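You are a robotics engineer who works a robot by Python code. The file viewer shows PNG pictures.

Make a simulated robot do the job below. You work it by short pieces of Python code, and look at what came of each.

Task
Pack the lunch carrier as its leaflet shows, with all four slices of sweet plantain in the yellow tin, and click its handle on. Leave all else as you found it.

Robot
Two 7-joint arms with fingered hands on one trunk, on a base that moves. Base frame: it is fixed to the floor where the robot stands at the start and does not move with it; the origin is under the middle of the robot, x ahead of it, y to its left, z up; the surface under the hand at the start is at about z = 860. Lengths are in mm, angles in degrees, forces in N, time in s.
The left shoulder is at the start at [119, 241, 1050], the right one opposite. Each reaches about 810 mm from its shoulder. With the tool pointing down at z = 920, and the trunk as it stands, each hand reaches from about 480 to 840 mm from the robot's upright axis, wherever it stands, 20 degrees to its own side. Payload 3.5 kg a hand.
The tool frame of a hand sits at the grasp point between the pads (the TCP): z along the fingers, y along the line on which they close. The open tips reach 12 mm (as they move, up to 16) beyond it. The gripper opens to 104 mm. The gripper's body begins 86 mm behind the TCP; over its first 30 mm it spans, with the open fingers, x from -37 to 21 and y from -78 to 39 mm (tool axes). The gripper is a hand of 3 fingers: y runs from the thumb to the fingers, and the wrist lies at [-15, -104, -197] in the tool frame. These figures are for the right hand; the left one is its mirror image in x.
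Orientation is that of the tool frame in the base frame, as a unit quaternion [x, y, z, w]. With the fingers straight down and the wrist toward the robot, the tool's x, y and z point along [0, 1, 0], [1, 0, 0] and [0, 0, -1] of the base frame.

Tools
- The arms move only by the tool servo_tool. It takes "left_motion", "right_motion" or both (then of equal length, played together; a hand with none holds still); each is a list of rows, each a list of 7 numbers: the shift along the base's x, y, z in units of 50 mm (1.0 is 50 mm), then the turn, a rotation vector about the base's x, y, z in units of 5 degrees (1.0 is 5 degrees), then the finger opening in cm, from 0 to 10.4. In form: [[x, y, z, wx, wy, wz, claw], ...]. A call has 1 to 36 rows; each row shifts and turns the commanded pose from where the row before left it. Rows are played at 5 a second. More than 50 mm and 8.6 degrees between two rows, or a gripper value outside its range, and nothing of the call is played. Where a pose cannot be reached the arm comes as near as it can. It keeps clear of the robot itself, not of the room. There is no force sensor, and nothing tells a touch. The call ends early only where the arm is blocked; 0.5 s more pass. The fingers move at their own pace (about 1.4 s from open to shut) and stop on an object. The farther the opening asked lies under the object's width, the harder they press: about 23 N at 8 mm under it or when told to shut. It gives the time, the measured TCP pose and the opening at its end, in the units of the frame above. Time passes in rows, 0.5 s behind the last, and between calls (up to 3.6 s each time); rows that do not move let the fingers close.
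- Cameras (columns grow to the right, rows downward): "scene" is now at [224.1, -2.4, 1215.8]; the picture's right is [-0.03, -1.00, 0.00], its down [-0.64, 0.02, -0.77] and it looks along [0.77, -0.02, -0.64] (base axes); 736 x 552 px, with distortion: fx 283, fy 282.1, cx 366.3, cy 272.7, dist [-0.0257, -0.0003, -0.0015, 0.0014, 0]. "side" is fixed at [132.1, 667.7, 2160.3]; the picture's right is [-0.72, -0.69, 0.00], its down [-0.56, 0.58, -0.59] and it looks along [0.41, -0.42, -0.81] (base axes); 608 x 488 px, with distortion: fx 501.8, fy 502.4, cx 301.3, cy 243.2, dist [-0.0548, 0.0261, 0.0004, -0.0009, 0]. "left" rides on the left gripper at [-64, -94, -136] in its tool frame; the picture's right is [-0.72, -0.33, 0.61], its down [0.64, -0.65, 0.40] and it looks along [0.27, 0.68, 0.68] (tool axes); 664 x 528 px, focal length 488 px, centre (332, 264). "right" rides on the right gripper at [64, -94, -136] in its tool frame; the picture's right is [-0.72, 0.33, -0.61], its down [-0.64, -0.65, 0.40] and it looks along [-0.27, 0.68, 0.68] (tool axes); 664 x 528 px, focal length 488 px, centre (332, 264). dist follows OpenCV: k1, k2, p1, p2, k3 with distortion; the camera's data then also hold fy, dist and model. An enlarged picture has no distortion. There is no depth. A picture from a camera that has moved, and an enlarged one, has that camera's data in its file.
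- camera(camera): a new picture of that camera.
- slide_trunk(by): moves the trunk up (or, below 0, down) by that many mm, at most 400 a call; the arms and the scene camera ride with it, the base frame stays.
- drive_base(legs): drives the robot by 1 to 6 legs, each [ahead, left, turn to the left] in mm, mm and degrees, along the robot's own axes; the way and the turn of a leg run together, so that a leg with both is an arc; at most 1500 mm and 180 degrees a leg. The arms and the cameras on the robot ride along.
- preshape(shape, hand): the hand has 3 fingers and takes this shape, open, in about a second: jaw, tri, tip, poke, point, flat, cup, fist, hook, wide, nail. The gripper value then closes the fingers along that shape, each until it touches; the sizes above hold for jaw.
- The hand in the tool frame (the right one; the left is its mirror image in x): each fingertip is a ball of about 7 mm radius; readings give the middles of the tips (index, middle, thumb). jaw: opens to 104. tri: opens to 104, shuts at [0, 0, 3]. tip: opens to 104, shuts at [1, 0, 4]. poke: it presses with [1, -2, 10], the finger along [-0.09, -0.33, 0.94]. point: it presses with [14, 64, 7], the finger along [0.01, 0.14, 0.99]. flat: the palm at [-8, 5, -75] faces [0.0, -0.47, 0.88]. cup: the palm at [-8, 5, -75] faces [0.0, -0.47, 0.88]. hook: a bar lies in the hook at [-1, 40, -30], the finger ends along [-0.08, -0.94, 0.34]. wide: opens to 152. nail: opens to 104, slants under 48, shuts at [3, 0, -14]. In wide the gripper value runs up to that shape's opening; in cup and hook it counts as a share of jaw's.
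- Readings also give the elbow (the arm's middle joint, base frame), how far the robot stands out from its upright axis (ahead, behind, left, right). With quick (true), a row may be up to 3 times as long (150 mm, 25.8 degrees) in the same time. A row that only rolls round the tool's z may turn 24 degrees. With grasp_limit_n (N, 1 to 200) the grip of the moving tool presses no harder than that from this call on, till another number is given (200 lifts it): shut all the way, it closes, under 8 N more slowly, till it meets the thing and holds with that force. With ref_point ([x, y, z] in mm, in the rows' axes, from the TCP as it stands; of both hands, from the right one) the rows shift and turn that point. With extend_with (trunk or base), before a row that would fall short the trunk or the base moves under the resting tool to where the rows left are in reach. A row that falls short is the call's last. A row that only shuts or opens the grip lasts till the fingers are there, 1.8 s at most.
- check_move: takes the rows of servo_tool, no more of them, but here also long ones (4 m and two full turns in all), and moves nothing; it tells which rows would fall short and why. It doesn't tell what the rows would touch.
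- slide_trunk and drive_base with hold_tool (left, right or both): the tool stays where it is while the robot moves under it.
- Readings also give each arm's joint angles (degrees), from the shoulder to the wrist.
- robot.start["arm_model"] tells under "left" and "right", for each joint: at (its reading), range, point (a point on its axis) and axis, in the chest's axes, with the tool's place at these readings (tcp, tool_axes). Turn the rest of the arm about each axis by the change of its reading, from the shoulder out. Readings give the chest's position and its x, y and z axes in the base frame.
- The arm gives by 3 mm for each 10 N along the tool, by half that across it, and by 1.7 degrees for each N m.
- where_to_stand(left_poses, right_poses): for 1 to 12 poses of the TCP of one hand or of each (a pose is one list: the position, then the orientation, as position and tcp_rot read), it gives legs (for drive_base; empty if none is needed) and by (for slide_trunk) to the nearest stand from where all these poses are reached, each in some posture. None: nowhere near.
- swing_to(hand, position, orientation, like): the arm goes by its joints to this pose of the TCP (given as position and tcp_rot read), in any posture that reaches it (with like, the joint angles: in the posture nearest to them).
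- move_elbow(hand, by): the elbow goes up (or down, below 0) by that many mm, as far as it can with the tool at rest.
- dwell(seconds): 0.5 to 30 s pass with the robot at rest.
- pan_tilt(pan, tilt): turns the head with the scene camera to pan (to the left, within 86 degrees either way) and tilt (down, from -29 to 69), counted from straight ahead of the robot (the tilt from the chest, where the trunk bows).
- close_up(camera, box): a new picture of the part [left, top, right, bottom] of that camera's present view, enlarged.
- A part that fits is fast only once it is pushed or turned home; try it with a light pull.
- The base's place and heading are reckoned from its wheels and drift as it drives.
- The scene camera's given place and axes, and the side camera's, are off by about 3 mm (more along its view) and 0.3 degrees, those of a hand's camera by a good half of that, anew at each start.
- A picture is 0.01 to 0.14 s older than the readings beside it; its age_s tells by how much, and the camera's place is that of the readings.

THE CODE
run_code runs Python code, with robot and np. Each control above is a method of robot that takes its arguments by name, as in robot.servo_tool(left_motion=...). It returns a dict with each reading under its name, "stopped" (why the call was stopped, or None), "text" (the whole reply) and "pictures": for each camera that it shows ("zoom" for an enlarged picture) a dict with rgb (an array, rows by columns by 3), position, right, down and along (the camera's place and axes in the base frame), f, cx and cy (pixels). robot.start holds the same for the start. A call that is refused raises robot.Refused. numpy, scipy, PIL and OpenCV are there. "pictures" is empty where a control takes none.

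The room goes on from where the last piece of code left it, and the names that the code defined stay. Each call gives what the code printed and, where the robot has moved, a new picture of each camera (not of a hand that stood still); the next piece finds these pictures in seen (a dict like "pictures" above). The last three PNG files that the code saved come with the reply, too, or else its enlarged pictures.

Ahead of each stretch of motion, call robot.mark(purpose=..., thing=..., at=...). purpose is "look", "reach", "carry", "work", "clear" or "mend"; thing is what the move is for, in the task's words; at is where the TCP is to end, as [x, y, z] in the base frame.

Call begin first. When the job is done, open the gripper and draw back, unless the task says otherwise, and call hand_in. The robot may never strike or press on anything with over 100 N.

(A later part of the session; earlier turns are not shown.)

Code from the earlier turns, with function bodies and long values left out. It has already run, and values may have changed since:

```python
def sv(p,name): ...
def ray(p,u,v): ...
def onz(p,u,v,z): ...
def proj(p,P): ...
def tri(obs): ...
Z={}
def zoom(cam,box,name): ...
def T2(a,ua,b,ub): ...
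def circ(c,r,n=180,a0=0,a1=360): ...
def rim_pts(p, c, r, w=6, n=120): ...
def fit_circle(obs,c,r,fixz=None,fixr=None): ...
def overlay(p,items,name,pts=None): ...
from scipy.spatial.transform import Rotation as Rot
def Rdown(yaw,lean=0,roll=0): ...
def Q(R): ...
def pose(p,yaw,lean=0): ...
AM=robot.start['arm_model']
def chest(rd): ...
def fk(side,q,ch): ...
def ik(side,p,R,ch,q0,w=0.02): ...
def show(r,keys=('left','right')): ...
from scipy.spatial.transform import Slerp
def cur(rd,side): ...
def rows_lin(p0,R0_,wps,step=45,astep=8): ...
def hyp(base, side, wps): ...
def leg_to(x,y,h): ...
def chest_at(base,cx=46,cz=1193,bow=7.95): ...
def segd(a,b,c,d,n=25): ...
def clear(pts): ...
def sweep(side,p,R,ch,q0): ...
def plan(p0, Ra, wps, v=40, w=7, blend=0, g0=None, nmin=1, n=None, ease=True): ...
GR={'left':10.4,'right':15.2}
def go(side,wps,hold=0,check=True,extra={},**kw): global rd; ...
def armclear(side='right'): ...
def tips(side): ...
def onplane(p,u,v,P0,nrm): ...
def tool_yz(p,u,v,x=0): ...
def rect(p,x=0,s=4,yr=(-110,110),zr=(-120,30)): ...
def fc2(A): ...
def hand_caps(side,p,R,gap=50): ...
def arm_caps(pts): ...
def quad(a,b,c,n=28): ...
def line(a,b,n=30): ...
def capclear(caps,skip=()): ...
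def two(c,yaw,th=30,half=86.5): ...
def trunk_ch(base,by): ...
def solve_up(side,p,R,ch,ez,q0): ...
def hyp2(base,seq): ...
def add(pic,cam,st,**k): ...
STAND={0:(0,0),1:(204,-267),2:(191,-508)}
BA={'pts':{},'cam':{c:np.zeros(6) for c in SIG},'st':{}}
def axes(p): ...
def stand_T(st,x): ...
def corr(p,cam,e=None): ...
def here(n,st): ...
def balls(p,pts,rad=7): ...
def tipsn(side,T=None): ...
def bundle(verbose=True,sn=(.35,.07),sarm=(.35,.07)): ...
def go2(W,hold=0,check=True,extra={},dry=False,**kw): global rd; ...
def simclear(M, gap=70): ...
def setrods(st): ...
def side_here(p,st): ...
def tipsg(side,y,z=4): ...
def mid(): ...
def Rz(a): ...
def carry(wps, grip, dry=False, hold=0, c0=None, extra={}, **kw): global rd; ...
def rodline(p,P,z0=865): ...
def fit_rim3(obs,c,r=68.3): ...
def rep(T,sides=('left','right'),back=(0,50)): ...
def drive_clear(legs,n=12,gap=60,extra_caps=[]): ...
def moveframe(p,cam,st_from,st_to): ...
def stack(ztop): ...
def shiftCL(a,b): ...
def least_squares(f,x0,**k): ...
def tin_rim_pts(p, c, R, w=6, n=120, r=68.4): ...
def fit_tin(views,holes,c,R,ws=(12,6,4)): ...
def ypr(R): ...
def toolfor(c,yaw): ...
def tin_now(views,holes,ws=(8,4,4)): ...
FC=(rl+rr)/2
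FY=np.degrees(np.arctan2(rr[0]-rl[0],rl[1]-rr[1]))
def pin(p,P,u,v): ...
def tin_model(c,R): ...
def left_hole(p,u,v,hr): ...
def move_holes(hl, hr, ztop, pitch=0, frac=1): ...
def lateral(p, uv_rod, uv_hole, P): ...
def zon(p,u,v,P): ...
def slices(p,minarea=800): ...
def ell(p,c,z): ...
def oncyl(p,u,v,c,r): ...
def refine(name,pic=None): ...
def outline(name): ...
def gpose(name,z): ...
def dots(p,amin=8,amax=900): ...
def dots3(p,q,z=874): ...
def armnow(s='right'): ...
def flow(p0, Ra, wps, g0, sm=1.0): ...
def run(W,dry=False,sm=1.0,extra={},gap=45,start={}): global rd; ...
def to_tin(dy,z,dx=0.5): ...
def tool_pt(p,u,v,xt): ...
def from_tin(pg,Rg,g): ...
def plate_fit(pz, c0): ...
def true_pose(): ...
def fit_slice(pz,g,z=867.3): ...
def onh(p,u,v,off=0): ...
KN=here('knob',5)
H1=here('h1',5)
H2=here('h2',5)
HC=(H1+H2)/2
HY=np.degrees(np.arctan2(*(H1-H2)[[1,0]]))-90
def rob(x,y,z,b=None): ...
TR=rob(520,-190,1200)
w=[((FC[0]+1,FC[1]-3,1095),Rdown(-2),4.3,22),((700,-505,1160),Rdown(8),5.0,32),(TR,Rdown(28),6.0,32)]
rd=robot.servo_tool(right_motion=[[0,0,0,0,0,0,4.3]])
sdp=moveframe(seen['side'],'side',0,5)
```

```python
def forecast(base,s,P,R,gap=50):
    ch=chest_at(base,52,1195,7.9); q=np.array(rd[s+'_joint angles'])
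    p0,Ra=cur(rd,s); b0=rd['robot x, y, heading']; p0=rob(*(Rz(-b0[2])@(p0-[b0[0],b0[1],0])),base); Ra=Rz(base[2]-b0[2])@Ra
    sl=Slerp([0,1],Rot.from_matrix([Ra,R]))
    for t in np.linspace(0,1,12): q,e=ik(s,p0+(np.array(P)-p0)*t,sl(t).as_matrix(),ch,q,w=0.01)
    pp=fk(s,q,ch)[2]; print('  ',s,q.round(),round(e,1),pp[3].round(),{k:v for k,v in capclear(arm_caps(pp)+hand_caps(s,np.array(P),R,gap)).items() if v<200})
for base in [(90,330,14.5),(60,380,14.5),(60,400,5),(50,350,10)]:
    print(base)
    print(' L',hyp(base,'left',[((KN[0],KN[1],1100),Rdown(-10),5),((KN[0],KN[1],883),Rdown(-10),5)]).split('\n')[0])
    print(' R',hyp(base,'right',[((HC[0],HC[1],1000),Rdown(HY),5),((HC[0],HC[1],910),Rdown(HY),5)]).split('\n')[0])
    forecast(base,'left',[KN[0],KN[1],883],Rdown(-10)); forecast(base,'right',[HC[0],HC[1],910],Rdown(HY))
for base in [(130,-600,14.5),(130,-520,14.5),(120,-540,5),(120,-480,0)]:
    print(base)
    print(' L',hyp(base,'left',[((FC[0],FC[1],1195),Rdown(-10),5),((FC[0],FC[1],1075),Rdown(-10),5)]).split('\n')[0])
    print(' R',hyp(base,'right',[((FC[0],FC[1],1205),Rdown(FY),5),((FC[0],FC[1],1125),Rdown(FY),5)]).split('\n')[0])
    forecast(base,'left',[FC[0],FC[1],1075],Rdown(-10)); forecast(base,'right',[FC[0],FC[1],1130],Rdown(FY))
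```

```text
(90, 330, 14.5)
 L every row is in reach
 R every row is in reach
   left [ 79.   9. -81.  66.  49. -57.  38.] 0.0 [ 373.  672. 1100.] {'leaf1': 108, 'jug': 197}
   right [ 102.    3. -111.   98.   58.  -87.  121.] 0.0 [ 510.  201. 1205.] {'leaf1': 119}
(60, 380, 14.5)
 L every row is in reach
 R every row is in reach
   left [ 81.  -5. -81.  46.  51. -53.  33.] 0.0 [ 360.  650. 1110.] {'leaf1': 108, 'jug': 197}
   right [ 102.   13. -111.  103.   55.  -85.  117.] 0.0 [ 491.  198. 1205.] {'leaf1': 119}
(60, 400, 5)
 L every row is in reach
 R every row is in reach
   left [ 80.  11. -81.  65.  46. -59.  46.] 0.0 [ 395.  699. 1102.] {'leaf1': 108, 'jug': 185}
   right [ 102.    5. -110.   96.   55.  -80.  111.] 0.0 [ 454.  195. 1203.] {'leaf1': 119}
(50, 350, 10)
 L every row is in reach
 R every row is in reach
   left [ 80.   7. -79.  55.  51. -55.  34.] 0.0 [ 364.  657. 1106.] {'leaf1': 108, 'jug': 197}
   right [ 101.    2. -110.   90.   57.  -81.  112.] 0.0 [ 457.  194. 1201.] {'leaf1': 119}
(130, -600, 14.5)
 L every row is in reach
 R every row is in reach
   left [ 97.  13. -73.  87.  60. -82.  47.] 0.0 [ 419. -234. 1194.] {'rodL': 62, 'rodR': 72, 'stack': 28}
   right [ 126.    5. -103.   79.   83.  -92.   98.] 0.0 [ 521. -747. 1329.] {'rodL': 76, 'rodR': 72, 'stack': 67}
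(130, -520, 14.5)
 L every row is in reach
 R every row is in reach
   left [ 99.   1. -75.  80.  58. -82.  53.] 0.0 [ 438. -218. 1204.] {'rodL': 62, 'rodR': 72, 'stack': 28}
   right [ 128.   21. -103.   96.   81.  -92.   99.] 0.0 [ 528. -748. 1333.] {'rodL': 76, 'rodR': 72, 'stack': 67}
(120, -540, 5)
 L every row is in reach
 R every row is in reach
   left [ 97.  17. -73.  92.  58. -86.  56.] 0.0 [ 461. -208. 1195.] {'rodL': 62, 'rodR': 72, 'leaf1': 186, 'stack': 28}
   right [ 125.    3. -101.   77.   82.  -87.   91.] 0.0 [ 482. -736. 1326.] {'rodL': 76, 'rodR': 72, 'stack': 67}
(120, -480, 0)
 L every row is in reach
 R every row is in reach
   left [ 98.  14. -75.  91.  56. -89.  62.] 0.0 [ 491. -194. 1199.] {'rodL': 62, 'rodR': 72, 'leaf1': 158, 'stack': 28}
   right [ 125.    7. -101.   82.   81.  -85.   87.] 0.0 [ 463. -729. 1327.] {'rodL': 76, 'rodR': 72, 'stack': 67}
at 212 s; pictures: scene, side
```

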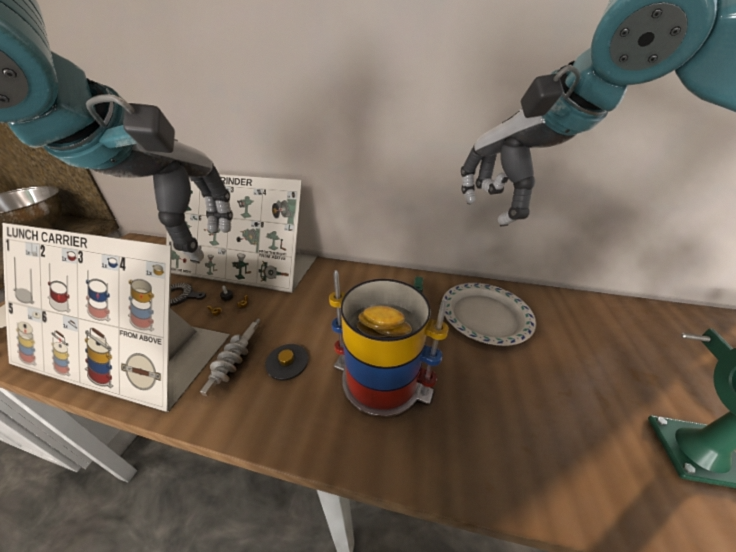

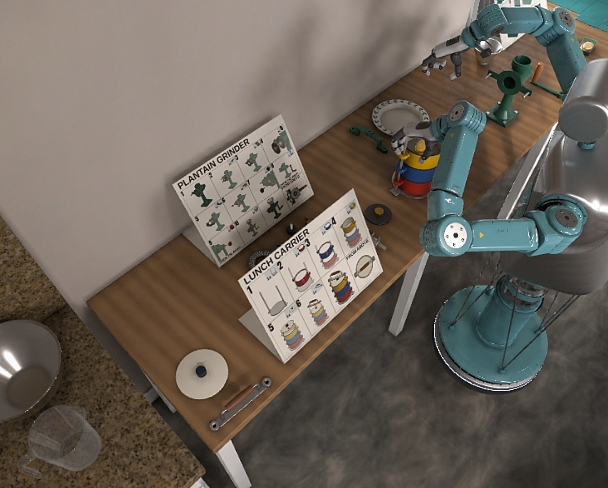

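```python
robot.mark(purpose='look',thing='floor on the way to the lid and handle',at=[float(a) for a in cur(rd,'right')[0]])
rd=robot.pan_tilt(pan=24,tilt=42)
pic=corr(robot.camera(camera='scene')['pictures']['scene'],'scene')
overlay(pic,[circ([90,350,0],240,90)],'a.png')
leg=leg_to(90,350,14.5); print(leg); drive_clear([leg],gap=100)
```

```text
[129.2099400973014, 899.8094694878754, 0.0]
{'rodL': 87, 'rodR': 84, 'leaf1': 56, 'leaf2': 278, 'grinder': 176, 'wall': 279, 'pins': 205, 'stack': 127, 'jug': 183} [ 90.  350.   14.5]
at 213 s; pictures: scene, side, a.png
```

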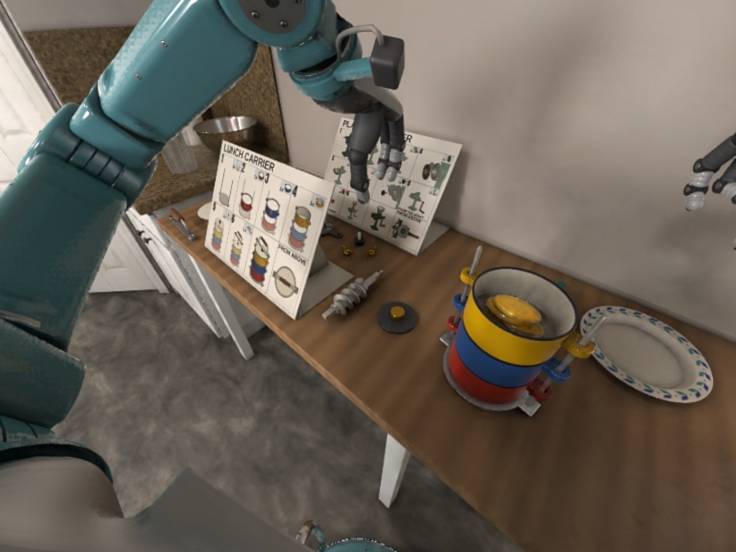

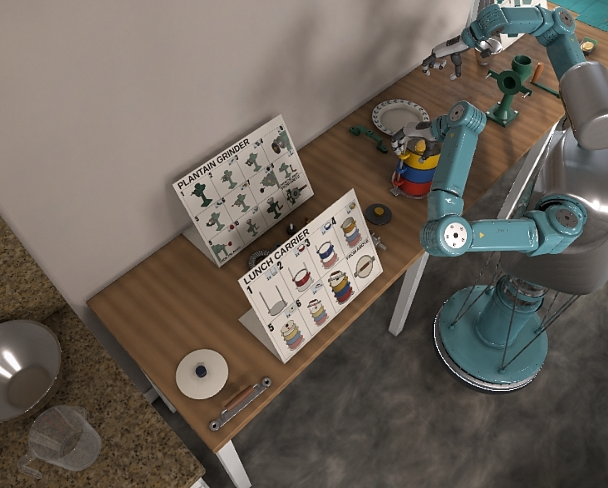

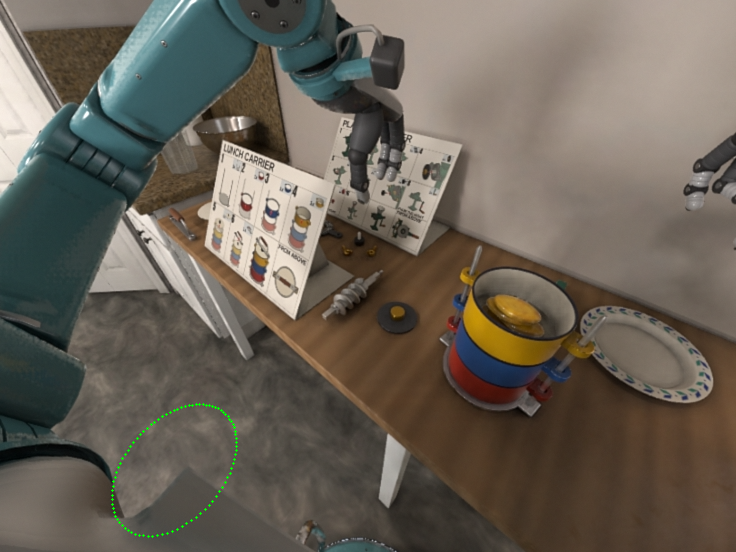

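```python
robot.mark(purpose='reach',thing='lid and handle of the lunch carrier',at=[float(KN[0]),float(KN[1]),884])
rd=robot.preshape(shape='jaw',hand='right'); GR['right']=rd['right_grip_width']/10; print(rd['right_fingertips'],rd['right_grip_width'])
rd=robot.drive_base(legs=[leg]); show(rd)
STAND[6]=tuple(int(round(a)) for a in rd['robot x, y, heading'][:2]); BA['st'][6]=BA['st'][5].copy()
pic=corr(robot.camera(camera='scene')['pictures']['scene'],'scene')
uv=proj(pic,[KN,H1,H2]); print(uv)
c=uv.mean(0); box=[int(c[0]-90),int(c[1]-80),int(c[0]+90),int(c[1]+55)]
z=zoom('scene',box,'s60')
```

```text
[[5.9, 59.1, 2.6], [-11.2, 52.0, 4.6], [0.2, -59.6, 1.8]] 94.5
t 219.0 stopped None
left [ 520.5  638.3 1194.3] [0.663, 0.747, 0.027, 0.022] 49.1 q [106.4, 43.4, -59.6, 117.0, 73.9, -102.5, 60.6] elb [290.4, 853.4, 1238.3]
right [ 643.2  295.2 1198.4] [0.529, 0.848, 0.004, 0.0] 97.9 q [130.9, 47.7, -93.8, 103.1, 90.9, -77.7, 44.5] elb [443.8, -9.6, 1313.8]
base [95.8, 367.2, 12.7] chest [142.0, 377.4, 1194.3] [0.9656, 0.2214, -0.1364] trunk [-289.0, 465.0]
[[482.8 310.7]
 [423.6 338.3]
 [506.2 394.1]]
at 219 s; pictures: scene, right, left, side, s60.png
```

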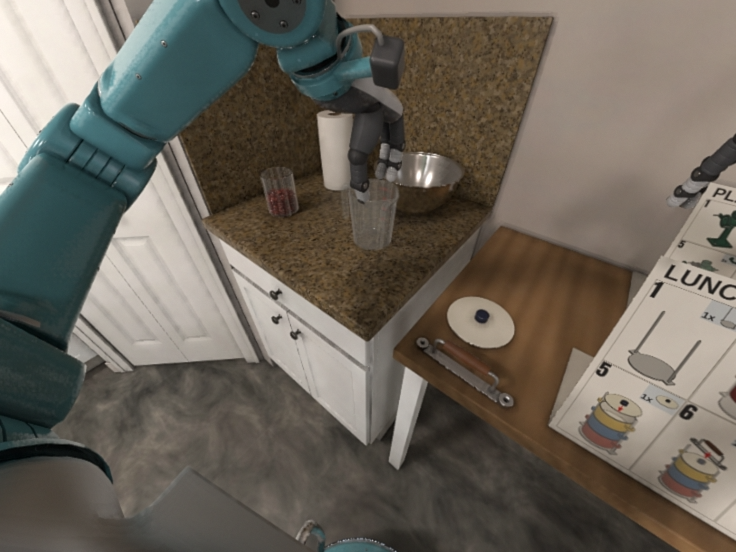

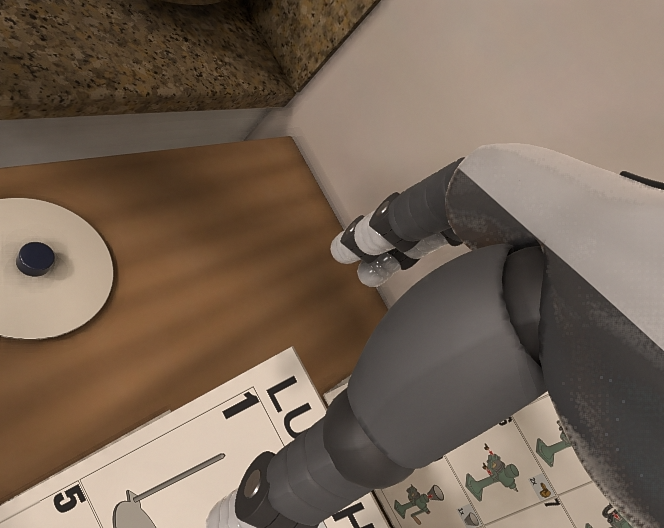

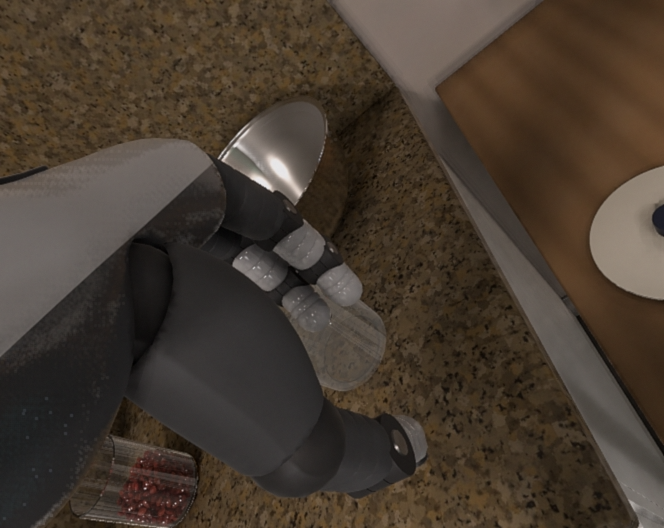

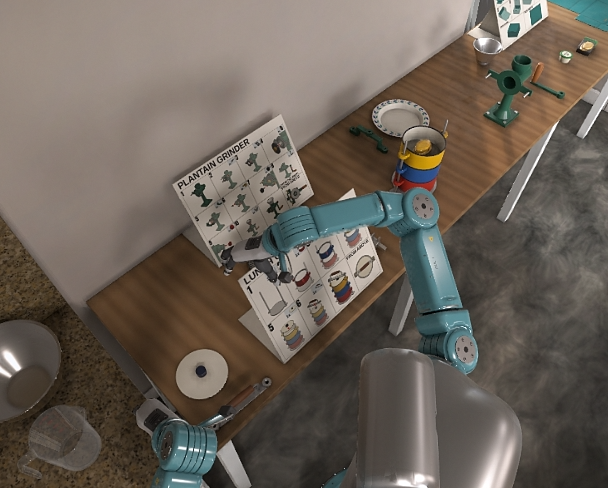

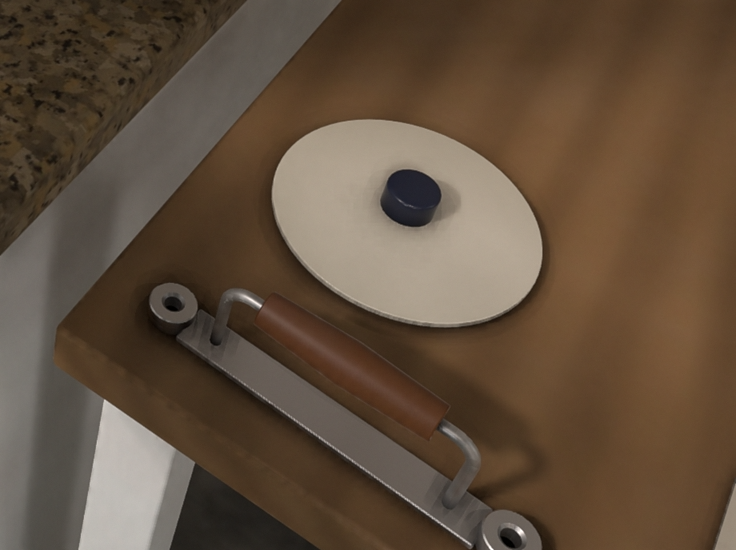

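```python
z=zoom('scene',[405,295,535,410],'s61')
z=zoom('right',[0,190,140,300],'r61')
```

```text
at 219 s; pictures: s61.png, r61.png
```

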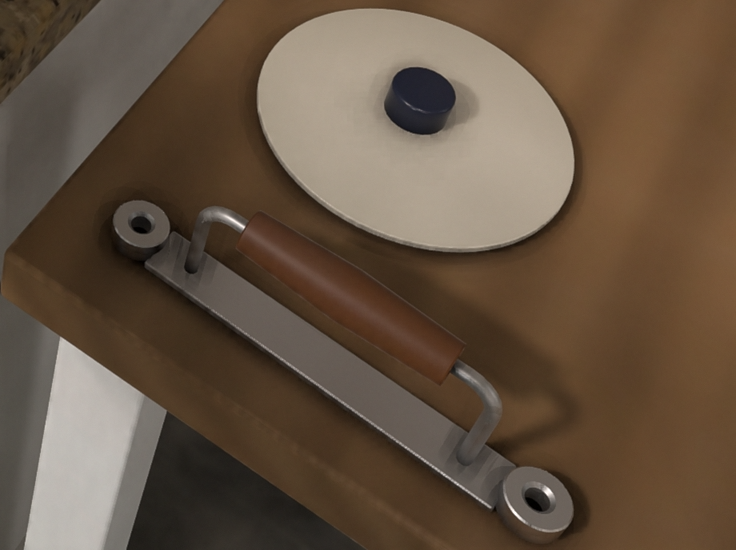

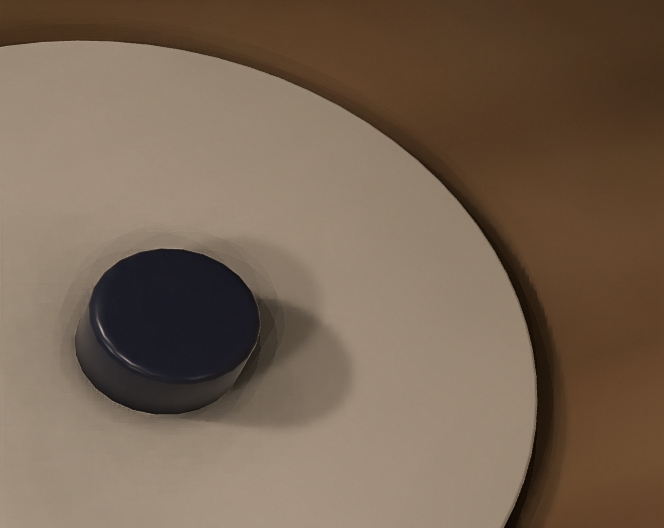

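```python
s61=corr(Z['s61'],'scene'); r61=corr(Z['r61'],'right')
k1=onz(s61,422.5,90,886.7); k2=onz(r61,174.5,316,886.7); print(k1,k2,tri([(s61,422.5,90),(r61,174.5,316)]))
a1=onz(s61,141,221,871.2); a2=onz(s61,538,495.5,871.2); print(a1,a2,np.linalg.norm(a1-a2))
def fit_stand(st,obs):
    def f(x):
        R1,t1=stand_T(st,x); return np.concatenate([(proj(p,R1.T@(BA['pts'][n]-t1))[0]-[u,v])*((R1.T@(BA['pts'][n]-t1)-p['position'])@p['along'])/p['f'] for p,n,u,v in obs])
    s=least_squares(f,np.zeros(3)); BA['st'][st]=s.x; print(s.x,s.fun.round(1))
fit_stand(6,[(s61,'knob',422.5,90),(r61,'knob',174.5,316),(s61,'h1',141,221),(s61,'h2',538,495.5)])
shiftCL(5,6)
KB=here('knob',6); H1=here('h1',6); H2=here('h2',6); HC=(H1+H2)/2; HY=np.degrees(np.arctan2(*(H1-H2)[[1,0]]))-90
print(KB,H1,H2,HC,HY)
print(rd['left_fingertips'],rd['right_fingertips'])
LY=-10
w=[((600,545,1090),Rdown(-3),5.0,38),((KB[0]-4,KB[1]+4,965),Rdown(LY),5.0,35),((KB[0],KB[1],925),Rdown(LY),5.0,20)]
M=run({'left':w},dry=True)
```

```text
[691.1 474.  886.7] [690.5 473.3 886.7] (array([690.7, 473.7, 886.8]), [0.4, 0.4])
[562.7 545.3 871.2] [545.6 374.  871.2] 172.1237805520586
[-12.5   3.3   1.4] [ 0.1  0.   0.4 -0.7 -0.   0.3 -0.2  0.6]
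[691.2 473.9 886.7] [562.4 545.2 871.2] [545.  374.  871.2] [553.7 459.6 871.2] -5.832503433727354
[[-6.6, 30.8, 3.6], [11.8, 32.3, 3.8], [0.8, -32.4, 3.2]] [[6.4, 57.6, 3.3], [-10.9, 58.3, 3.6], [0.2, -59.6, 1.8]]
14 rows every row is in reach
left {'rodL': 808, 'rodR': 971, 'leaf1': 117, 'leaf2': 303, 'grinder': 1359, 'wall': 356, 'pins': 1326, 'stack': 798, 'jug': 172} q [ 83.   9. -81.  73.  49. -64.  45.] elbow [ 389.  701. 1120.]
[[525.0, 633.0, 1189.0], [538.0, 618.0, 1172.0], [555.0, 598.0, 1149.0], [572.0, 578.0, 1127.0], [589.0, 558.0, 1104.0], [606.0, 541.0, 1081.0], [623.0, 527.0, 1057.0], [640.0, 514.0, 1032.0], [657.0, 501.0, 1008.0], [674.0, 488.0, 984.0], [685.0, 479.0, 962.0], [689.0, 476.0, 943.0], [691.0, 474.0, 930.0], [691.0, 474.0, 925.0]]
at 219 s; pictures: scene, side
```

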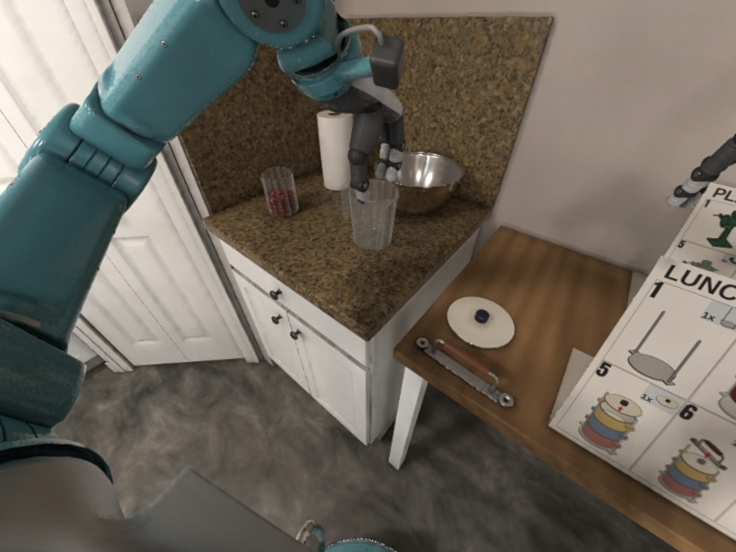

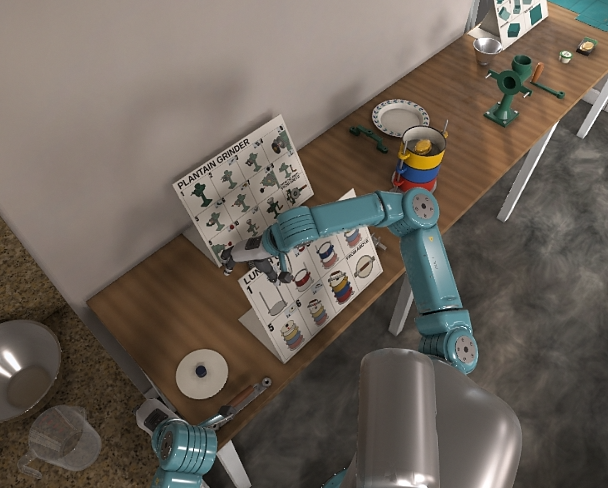

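```python
Rl_=Rdown(LY); G_=KB-Rl_@[2.2,0,0]; G_[2]=884.5
robot.mark(purpose='reach',thing='lid of the lunch carrier, by its knob',at=[float(a) for a in G_])
w=[((600,545,1090),Rdown(-3),4.8,38),((G_[0]-4,G_[1]+4,955),Rl_,4.5,35),((G_[0],G_[1],912),Rl_,4.5,20)]
run({'left':w})
z=zoom('left',[200,200,500,440],'l62')
l62=corr(z,'left'); overlay(l62,[circ(KB,13,40),circ([*KB[:2],872.5],13,40)],'a.png')
```

```text
t 222.3 stopped None
left [691.7 473.8 910.9] [0.765, 0.644, -0.001, -0.002] 45.6 q [82.3, 8.6, -81.6, 72.1, 48.2, -63.4, 45.4] elb [389.2, 700.7, 1113.8]
base [95.7, 367.5, 12.7] chest [142.5, 378.8, 1191.6] [0.9654, 0.2214, -0.1377] trunk [-289.0, 465.0]
left rows 14 target [690.8 471.7 912. ] tips [[-6.9, 29.9, 3.8], [10.2, 29.2, 4.2], [0.6, -30.1, 2.7]]
at 222 s; pictures: scene, left, side, l62.png, a.png
```

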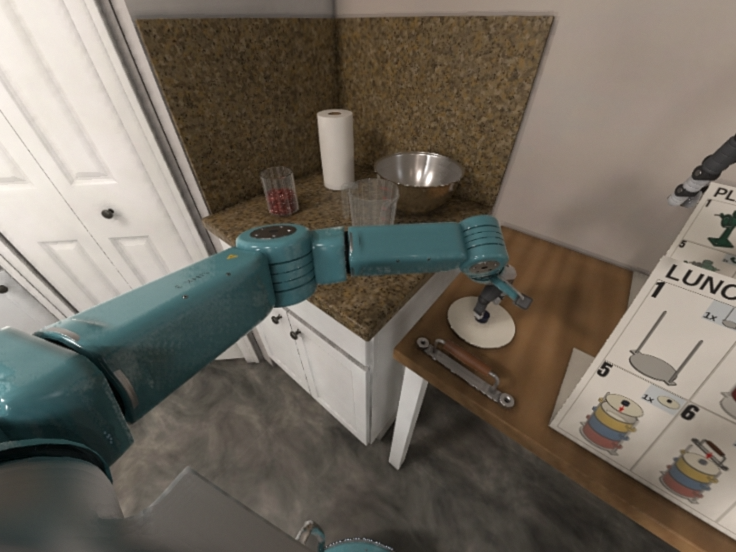

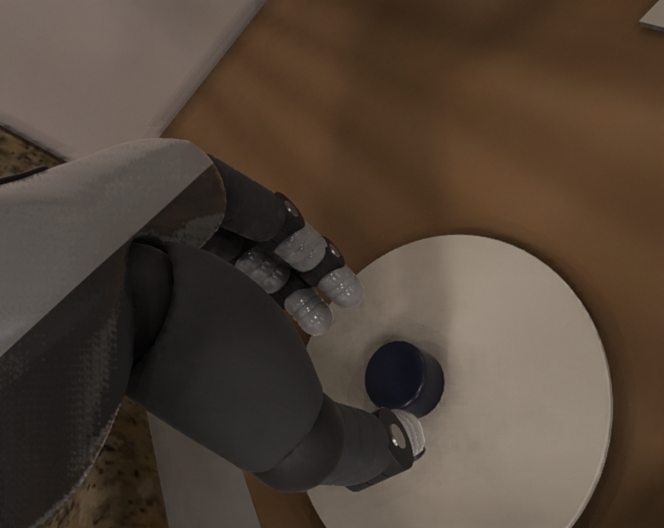

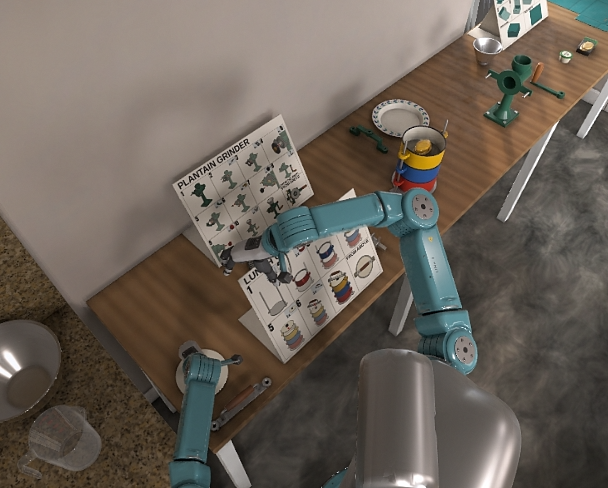

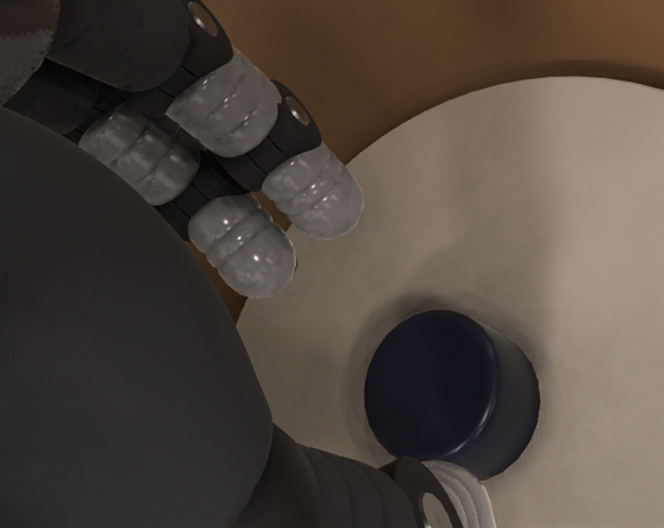

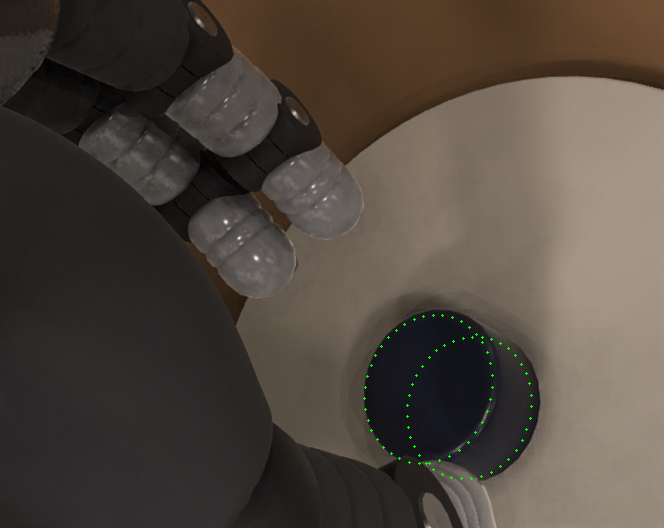

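```python
run({'left':[((691.4,471.9,884.3),Rl_,4.5,10)]},sm=0.5,start={'left':(691.7,473.8,911.2)})
rd=robot.servo_tool(left_motion=[[0,0,0,0,0,0,0]],grasp_limit_n=15); GR['left']=0; show(rd,('left',)); print(rd['left_fingertips'])
z=zoom('left',[200,200,500,440],'l63')
if 20<rd['left_grip_width']<32:
    robot.mark(purpose='carry',thing='lid of the lunch carrier, onto the yellow tin',at=[float(FC[0]),float(FC[1]),1077])
    rd=robot.servo_tool(left_motion=[[0,0,.12,0,0,0,0],[0,0,.24,0,0,0,0],[0,0,.24,0,0,0,0]]); show(rd,('left',)); print(rd['left_fingertips'])
    z=zoom('scene',[420,260,550,370],'s63')
```

```text
t 223.8 stopped None
left [690.5 470.9 882.6] [0.768, 0.641, -0.001, 0.002] 45.6 q [79.3, 8.1, -82.3, 70.3, 45.8, -59.9, 45.3] elb [385.5, 696.3, 1098.1]
base [95.8, 367.5, 12.7] chest [142.4, 378.8, 1191.6] [0.9654, 0.2214, -0.1376] trunk [-289.0, 465.0]
left rows 4 target [691.4 471.9 884.3] tips [[-6.9, 29.9, 3.8], [10.2, 29.2, 4.2], [0.6, -30.1, 2.7]]
t 225.7 stopped None
left [691.8 470.1 884.1] [0.768, 0.641, -0.001, 0.002] 19.2 q [79.4, 8.0, -82.3, 70.2, 45.8, -60.0, 45.3] elb [388.5, 696.1, 1098.2]
base [95.7, 367.5, 12.7] chest [142.4, 378.9, 1191.6] [0.9654, 0.2214, -0.1376] trunk [-289.0, 465.0]
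[[-5.6, 15.7, 3.8], [10.9, 15.9, 4.3], [0.1, -19.6, 3.2]]
at 226 s; pictures: scene, left, side, l63.png
```

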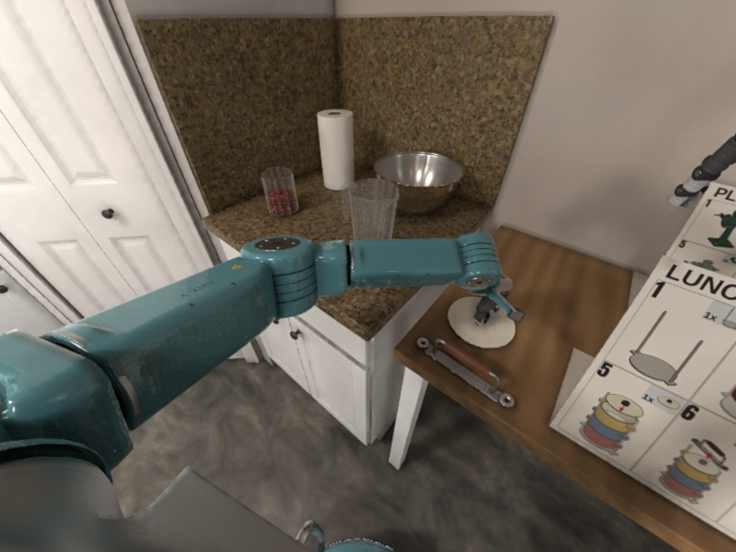

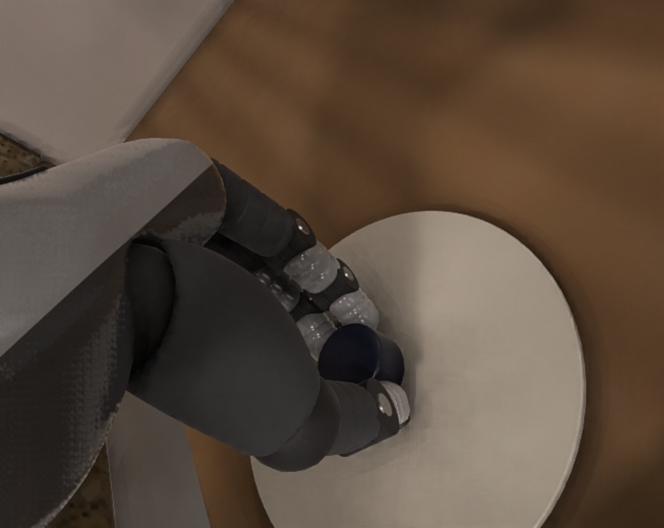

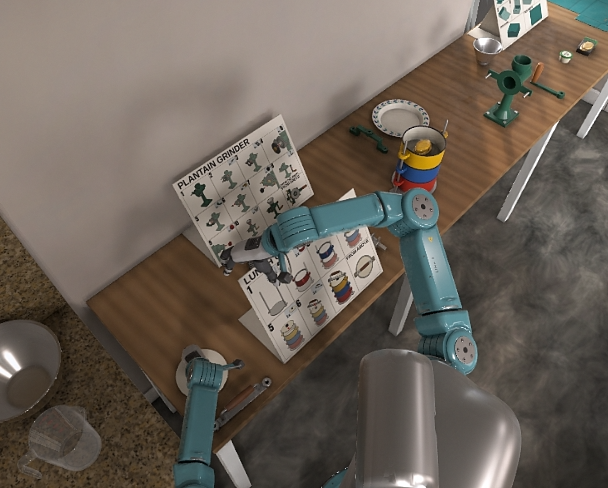

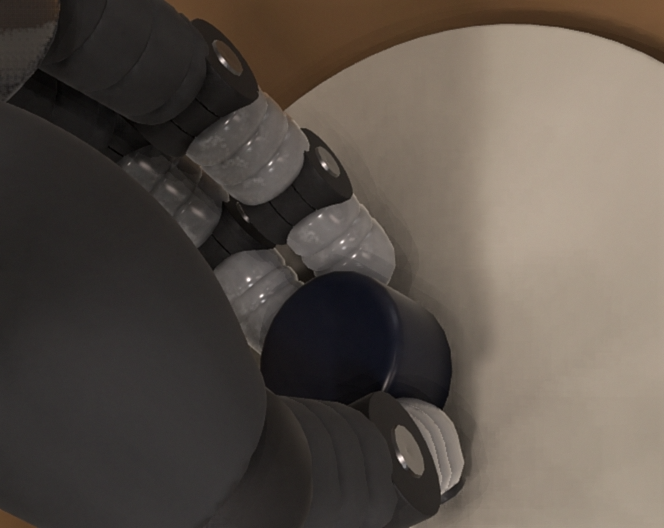

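```python
robot.mark(purpose='carry',thing='lid of the lunch carrier, onto the yellow tin',at=[float(FC[0]),float(FC[1]),1077])
rd=robot.servo_tool(left_motion=[[0,0,.12,0,0,0,0],[0,0,.3,0,0,0,0],[0,0,.38,0,0,0,0]]); show(rd,('left',)); print(rd['left_fingertips'])
z=zoom('scene',[420,250,550,360],'s63')
```

```text
t 226.7 stopped None
left [689.4 470.8 923.6] [0.768, 0.641, -0.001, 0.002] 19.0 q [82.5, 8.9, -79.9, 73.4, 48.2, -64.6, 44.8] elb [391.8, 699.8, 1114.6]
base [95.7, 367.5, 12.7] chest [142.5, 378.8, 1191.6] [0.9654, 0.2214, -0.1376] trunk [-289.0, 465.0]
[[-5.6, 15.7, 3.8], [10.9, 15.9, 4.3], [0.1, -19.6, 3.2]]
at 227 s; pictures: scene, left, side, s63.png
```

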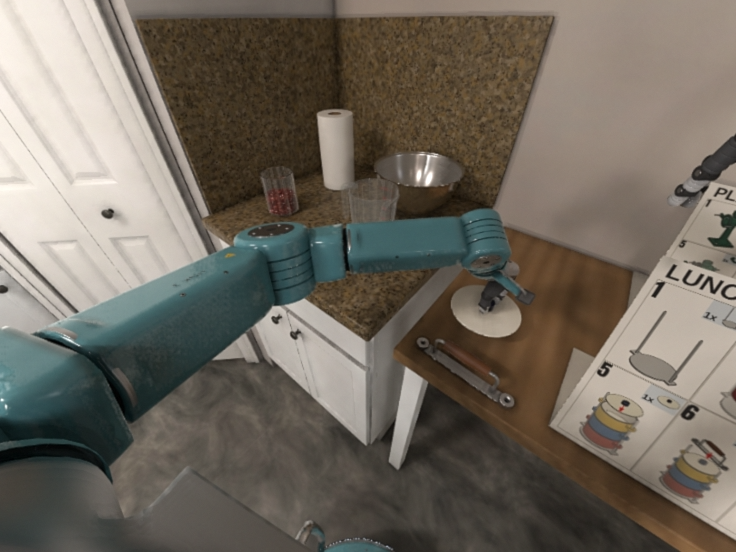

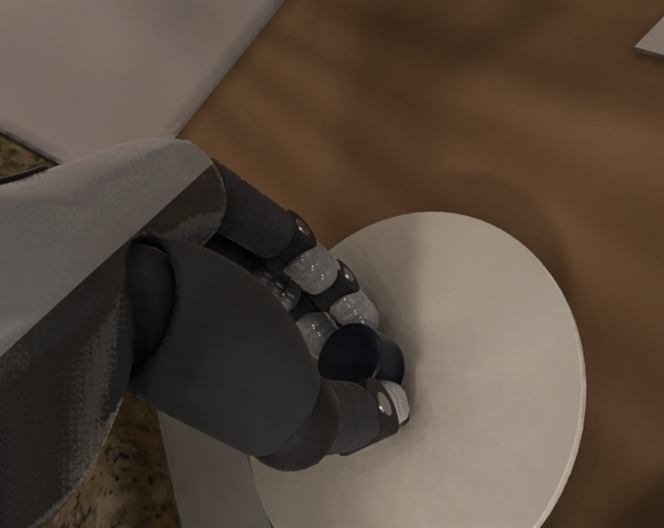

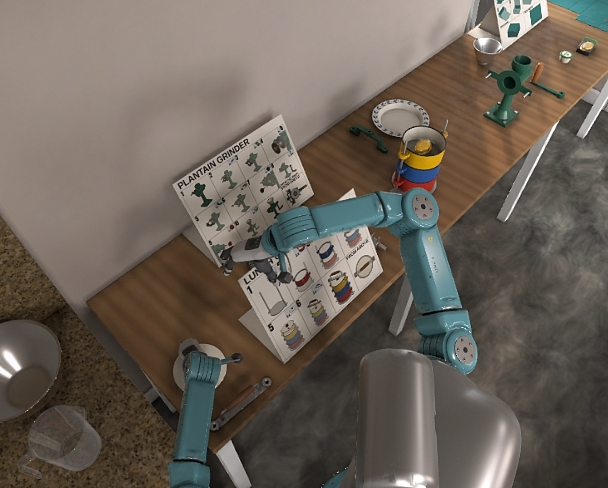

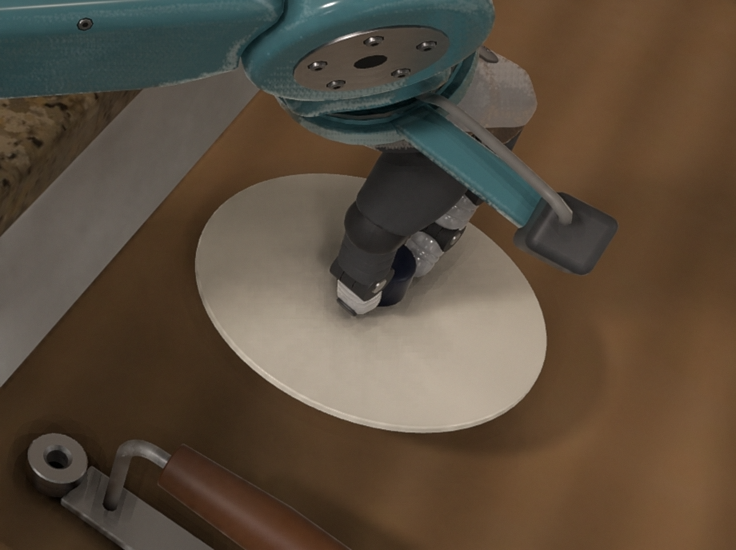

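```python
TL=rob(540,190,1195); print(TL)
Rh=Rdown(HY); GH=HC+Rh@[1.5,0,0]; GH[2]=913
wl=[((680,500,1030),Rl_,0,35),(TL,Rdown(-8),0,38)]
wr=[((625,345,1195),Rdown(20),8.0,8),((585,425,1140),Rdown(8),6.0,30),((GH[0]+2,GH[1]-3,1000),Rh,4.5,35),((GH[0],GH[1],945),Rh,4.5,22)]
GR['right']=10.4
M=run({'left':wl,'right':wr},dry=True,gap=70)
def arms_gap(M,lid=True):
    st={s:[*cur(rd,s),np.array(rd[s+'_joint angles'])] for s in('left','right')}; ch=chest(rd); out=[]
    for i in range(len(M['left_motion'])):
        C_={}
        for s in st:
            r=M[s+'_motion'][i]; st[s][0]=st[s][0]+np.array(r[:3])*50; st[s][1]=Rot.from_rotvec(np.array(r[3:6])*5,degrees=True).as_matrix()@st[s][1]
            st[s][2],e=ik(s,st[s][0],st[s][1],ch,st[s][2],w=0.01); C_[s]=arm_caps(fk(s,st[s][2],ch)[2])[1:]+hand_caps(s,st[s][0],st[s][1],50)
        if lid: C_['left'].append((st['left'][0]-[0,0,15],st['left'][0]-[0,0,16],70))
        out.append(round(min(np.linalg.norm((a+np.linspace(0,1,8)[:,None]*(b-a))[:,None]-(c+np.linspace(0,1,8)[:,None]*(d-c))[None],axis=2).min()-r1-r2 for a,b,r1 in C_['left'] for c,d,r2 in C_['right'])))
    return out
print(arms_gap(M))
```

```text
[ 580.7  671.6 1195. ]
19 rows every row is in reach
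left {'rodL': 809, 'rodR': 972, 'leaf1': 120, 'leaf2': 302, 'grinder': 1359, 'wall': 352, 'pins': 1326, 'stack': 799, 'jug': 122} q [105.  41. -60.  96.  78. -93.  31.] elbow [ 301.  847. 1233.]
right {'rodL': 448, 'rodR': 572, 'leaf1': 57, 'leaf2': 365, 'grinder': 941, 'wall': 392, 'pins': 900, 'stack': 465, 'jug': 268} q [ 113.    7. -113.  108.   65.  -84.  124.] elbow [ 506.  207. 1254.]
[[689.0, 473.0, 932.0], [686.0, 480.0, 957.0], [683.0, 489.0, 991.0], [679.0, 501.0, 1022.0], [668.0, 521.0, 1050.0], [653.0, 546.0, 1074.0], [639.0, 571.0, 1098.0], [624.0, 596.0, 1122.0], [610.0, 621.0, 1147.0], [595.0, 646.0, 1171.0], [584.0, 665.0, 1189.0], [581.0, 672.0, 1195.0], [581.0, 672.0, 1195.0], [581.0, 672.0, 1195.0], [581.0, 672.0, 1195.0], [581.0, 672.0, 1195.0], [581.0, 672.0, 1195.0], [581.0, 672.0, 1195.0], [581.0, 672.0, 1195.0]]
[[643.0, 297.0, 1200.0], [641.0, 303.0, 1199.0], [638.0, 310.0, 1199.0], [635.0, 318.0, 1198.0], [633.0, 325.0, 1197.0], [630.0, 332.0, 1196.0], [627.0, 340.0, 1195.0], [621.0, 354.0, 1188.0], [610.0, 374.0, 1175.0], [599.0, 397.0, 1159.0], [588.0, 417.0, 1141.0], [580.0, 431.0, 1114.0], [573.0, 439.0, 1082.0], [566.0, 447.0, 1049.0], [560.0, 454.0, 1016.0], [556.0, 458.0, 989.0], [555.0, 460.0, 967.0], [554.0, 461.0, 951.0], [554.0, 461.0, 945.0]]
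[158, 143, 127, 121, 131, 145, 140, 132, 120, 113, 112, 114, 113, 100, 94, 96, 102, 109, 112]
at 227 s; pictures: scene, side
```

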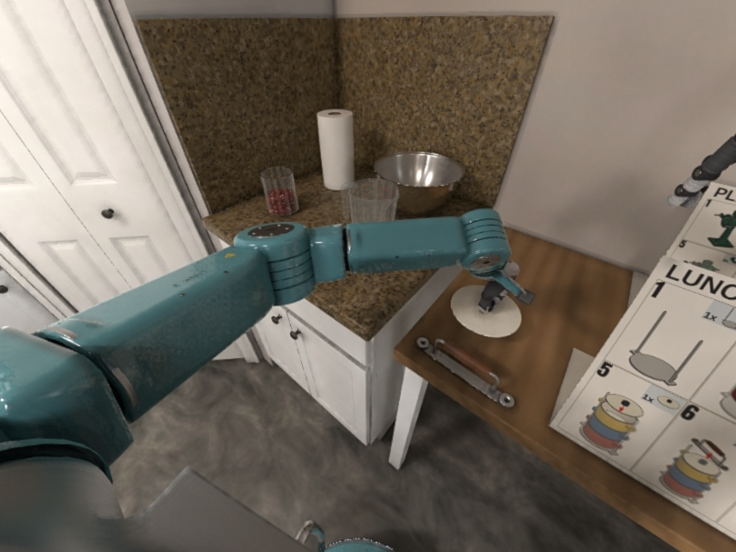

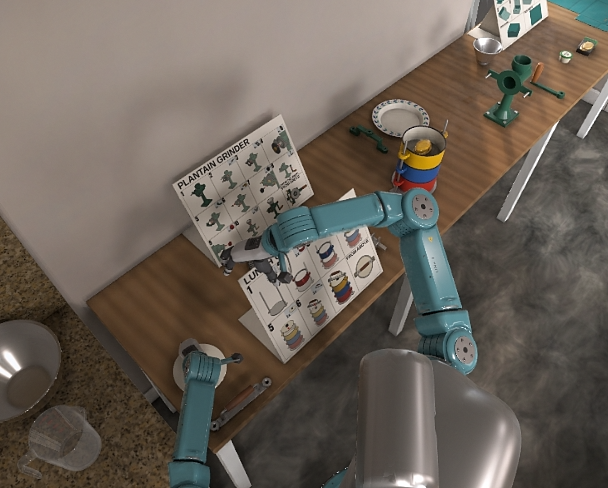

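```python
robot.mark(purpose='reach',thing='handle of the lunch carrier, by its roller',at=[float(a) for a in GH])
run({'left':wl,'right':wr})
z=zoom('scene',[405,290,535,410],'s64')
r64=corr(robot.camera(camera='right')['pictures']['right'],'right')
UH=(H1-H2)/np.linalg.norm(H1-H2)
overlay(r64,[circ(H1,12.3,40),circ(H2,12.3,40),circ(H1,5,20),HC+[0,0,39.5]+np.linspace(-41,41,30)[:,None]*UH],'a.png')
```

```text
t 231.7 stopped None
left [ 581.9  671.1 1193.8] [0.756, 0.655, -0.001, -0.001] 19.2 q [105.0, 41.6, -61.0, 95.8, 78.8, -91.9, 30.8] elb [297.8, 847.6, 1237.6]
right [551.4 459.9 943.3] [0.741, 0.671, -0.001, 0.001] 45.7 q [112.9, 5.8, -114.8, 107.8, 65.1, -83.1, 125.2] elb [505.8, 208.8, 1259.0]
base [95.7, 367.5, 12.7] chest [142.2, 378.3, 1195.8] [0.9657, 0.2214, -0.1359] trunk [-289.0, 465.0]
left rows 19 target [ 580.7  671.6 1195. ] tips [[-5.6, 15.7, 3.8], [10.9, 15.9, 4.3], [0.1, -19.6, 3.2]]
right rows 19 target [553.8 461.1 945. ] tips [[5.8, 28.4, 4.2], [-11.5, 29.7, 3.7], [0.8, -31.4, 3.0]]
at 232 s; pictures: scene, right, left, side, s64.png, a.png
```

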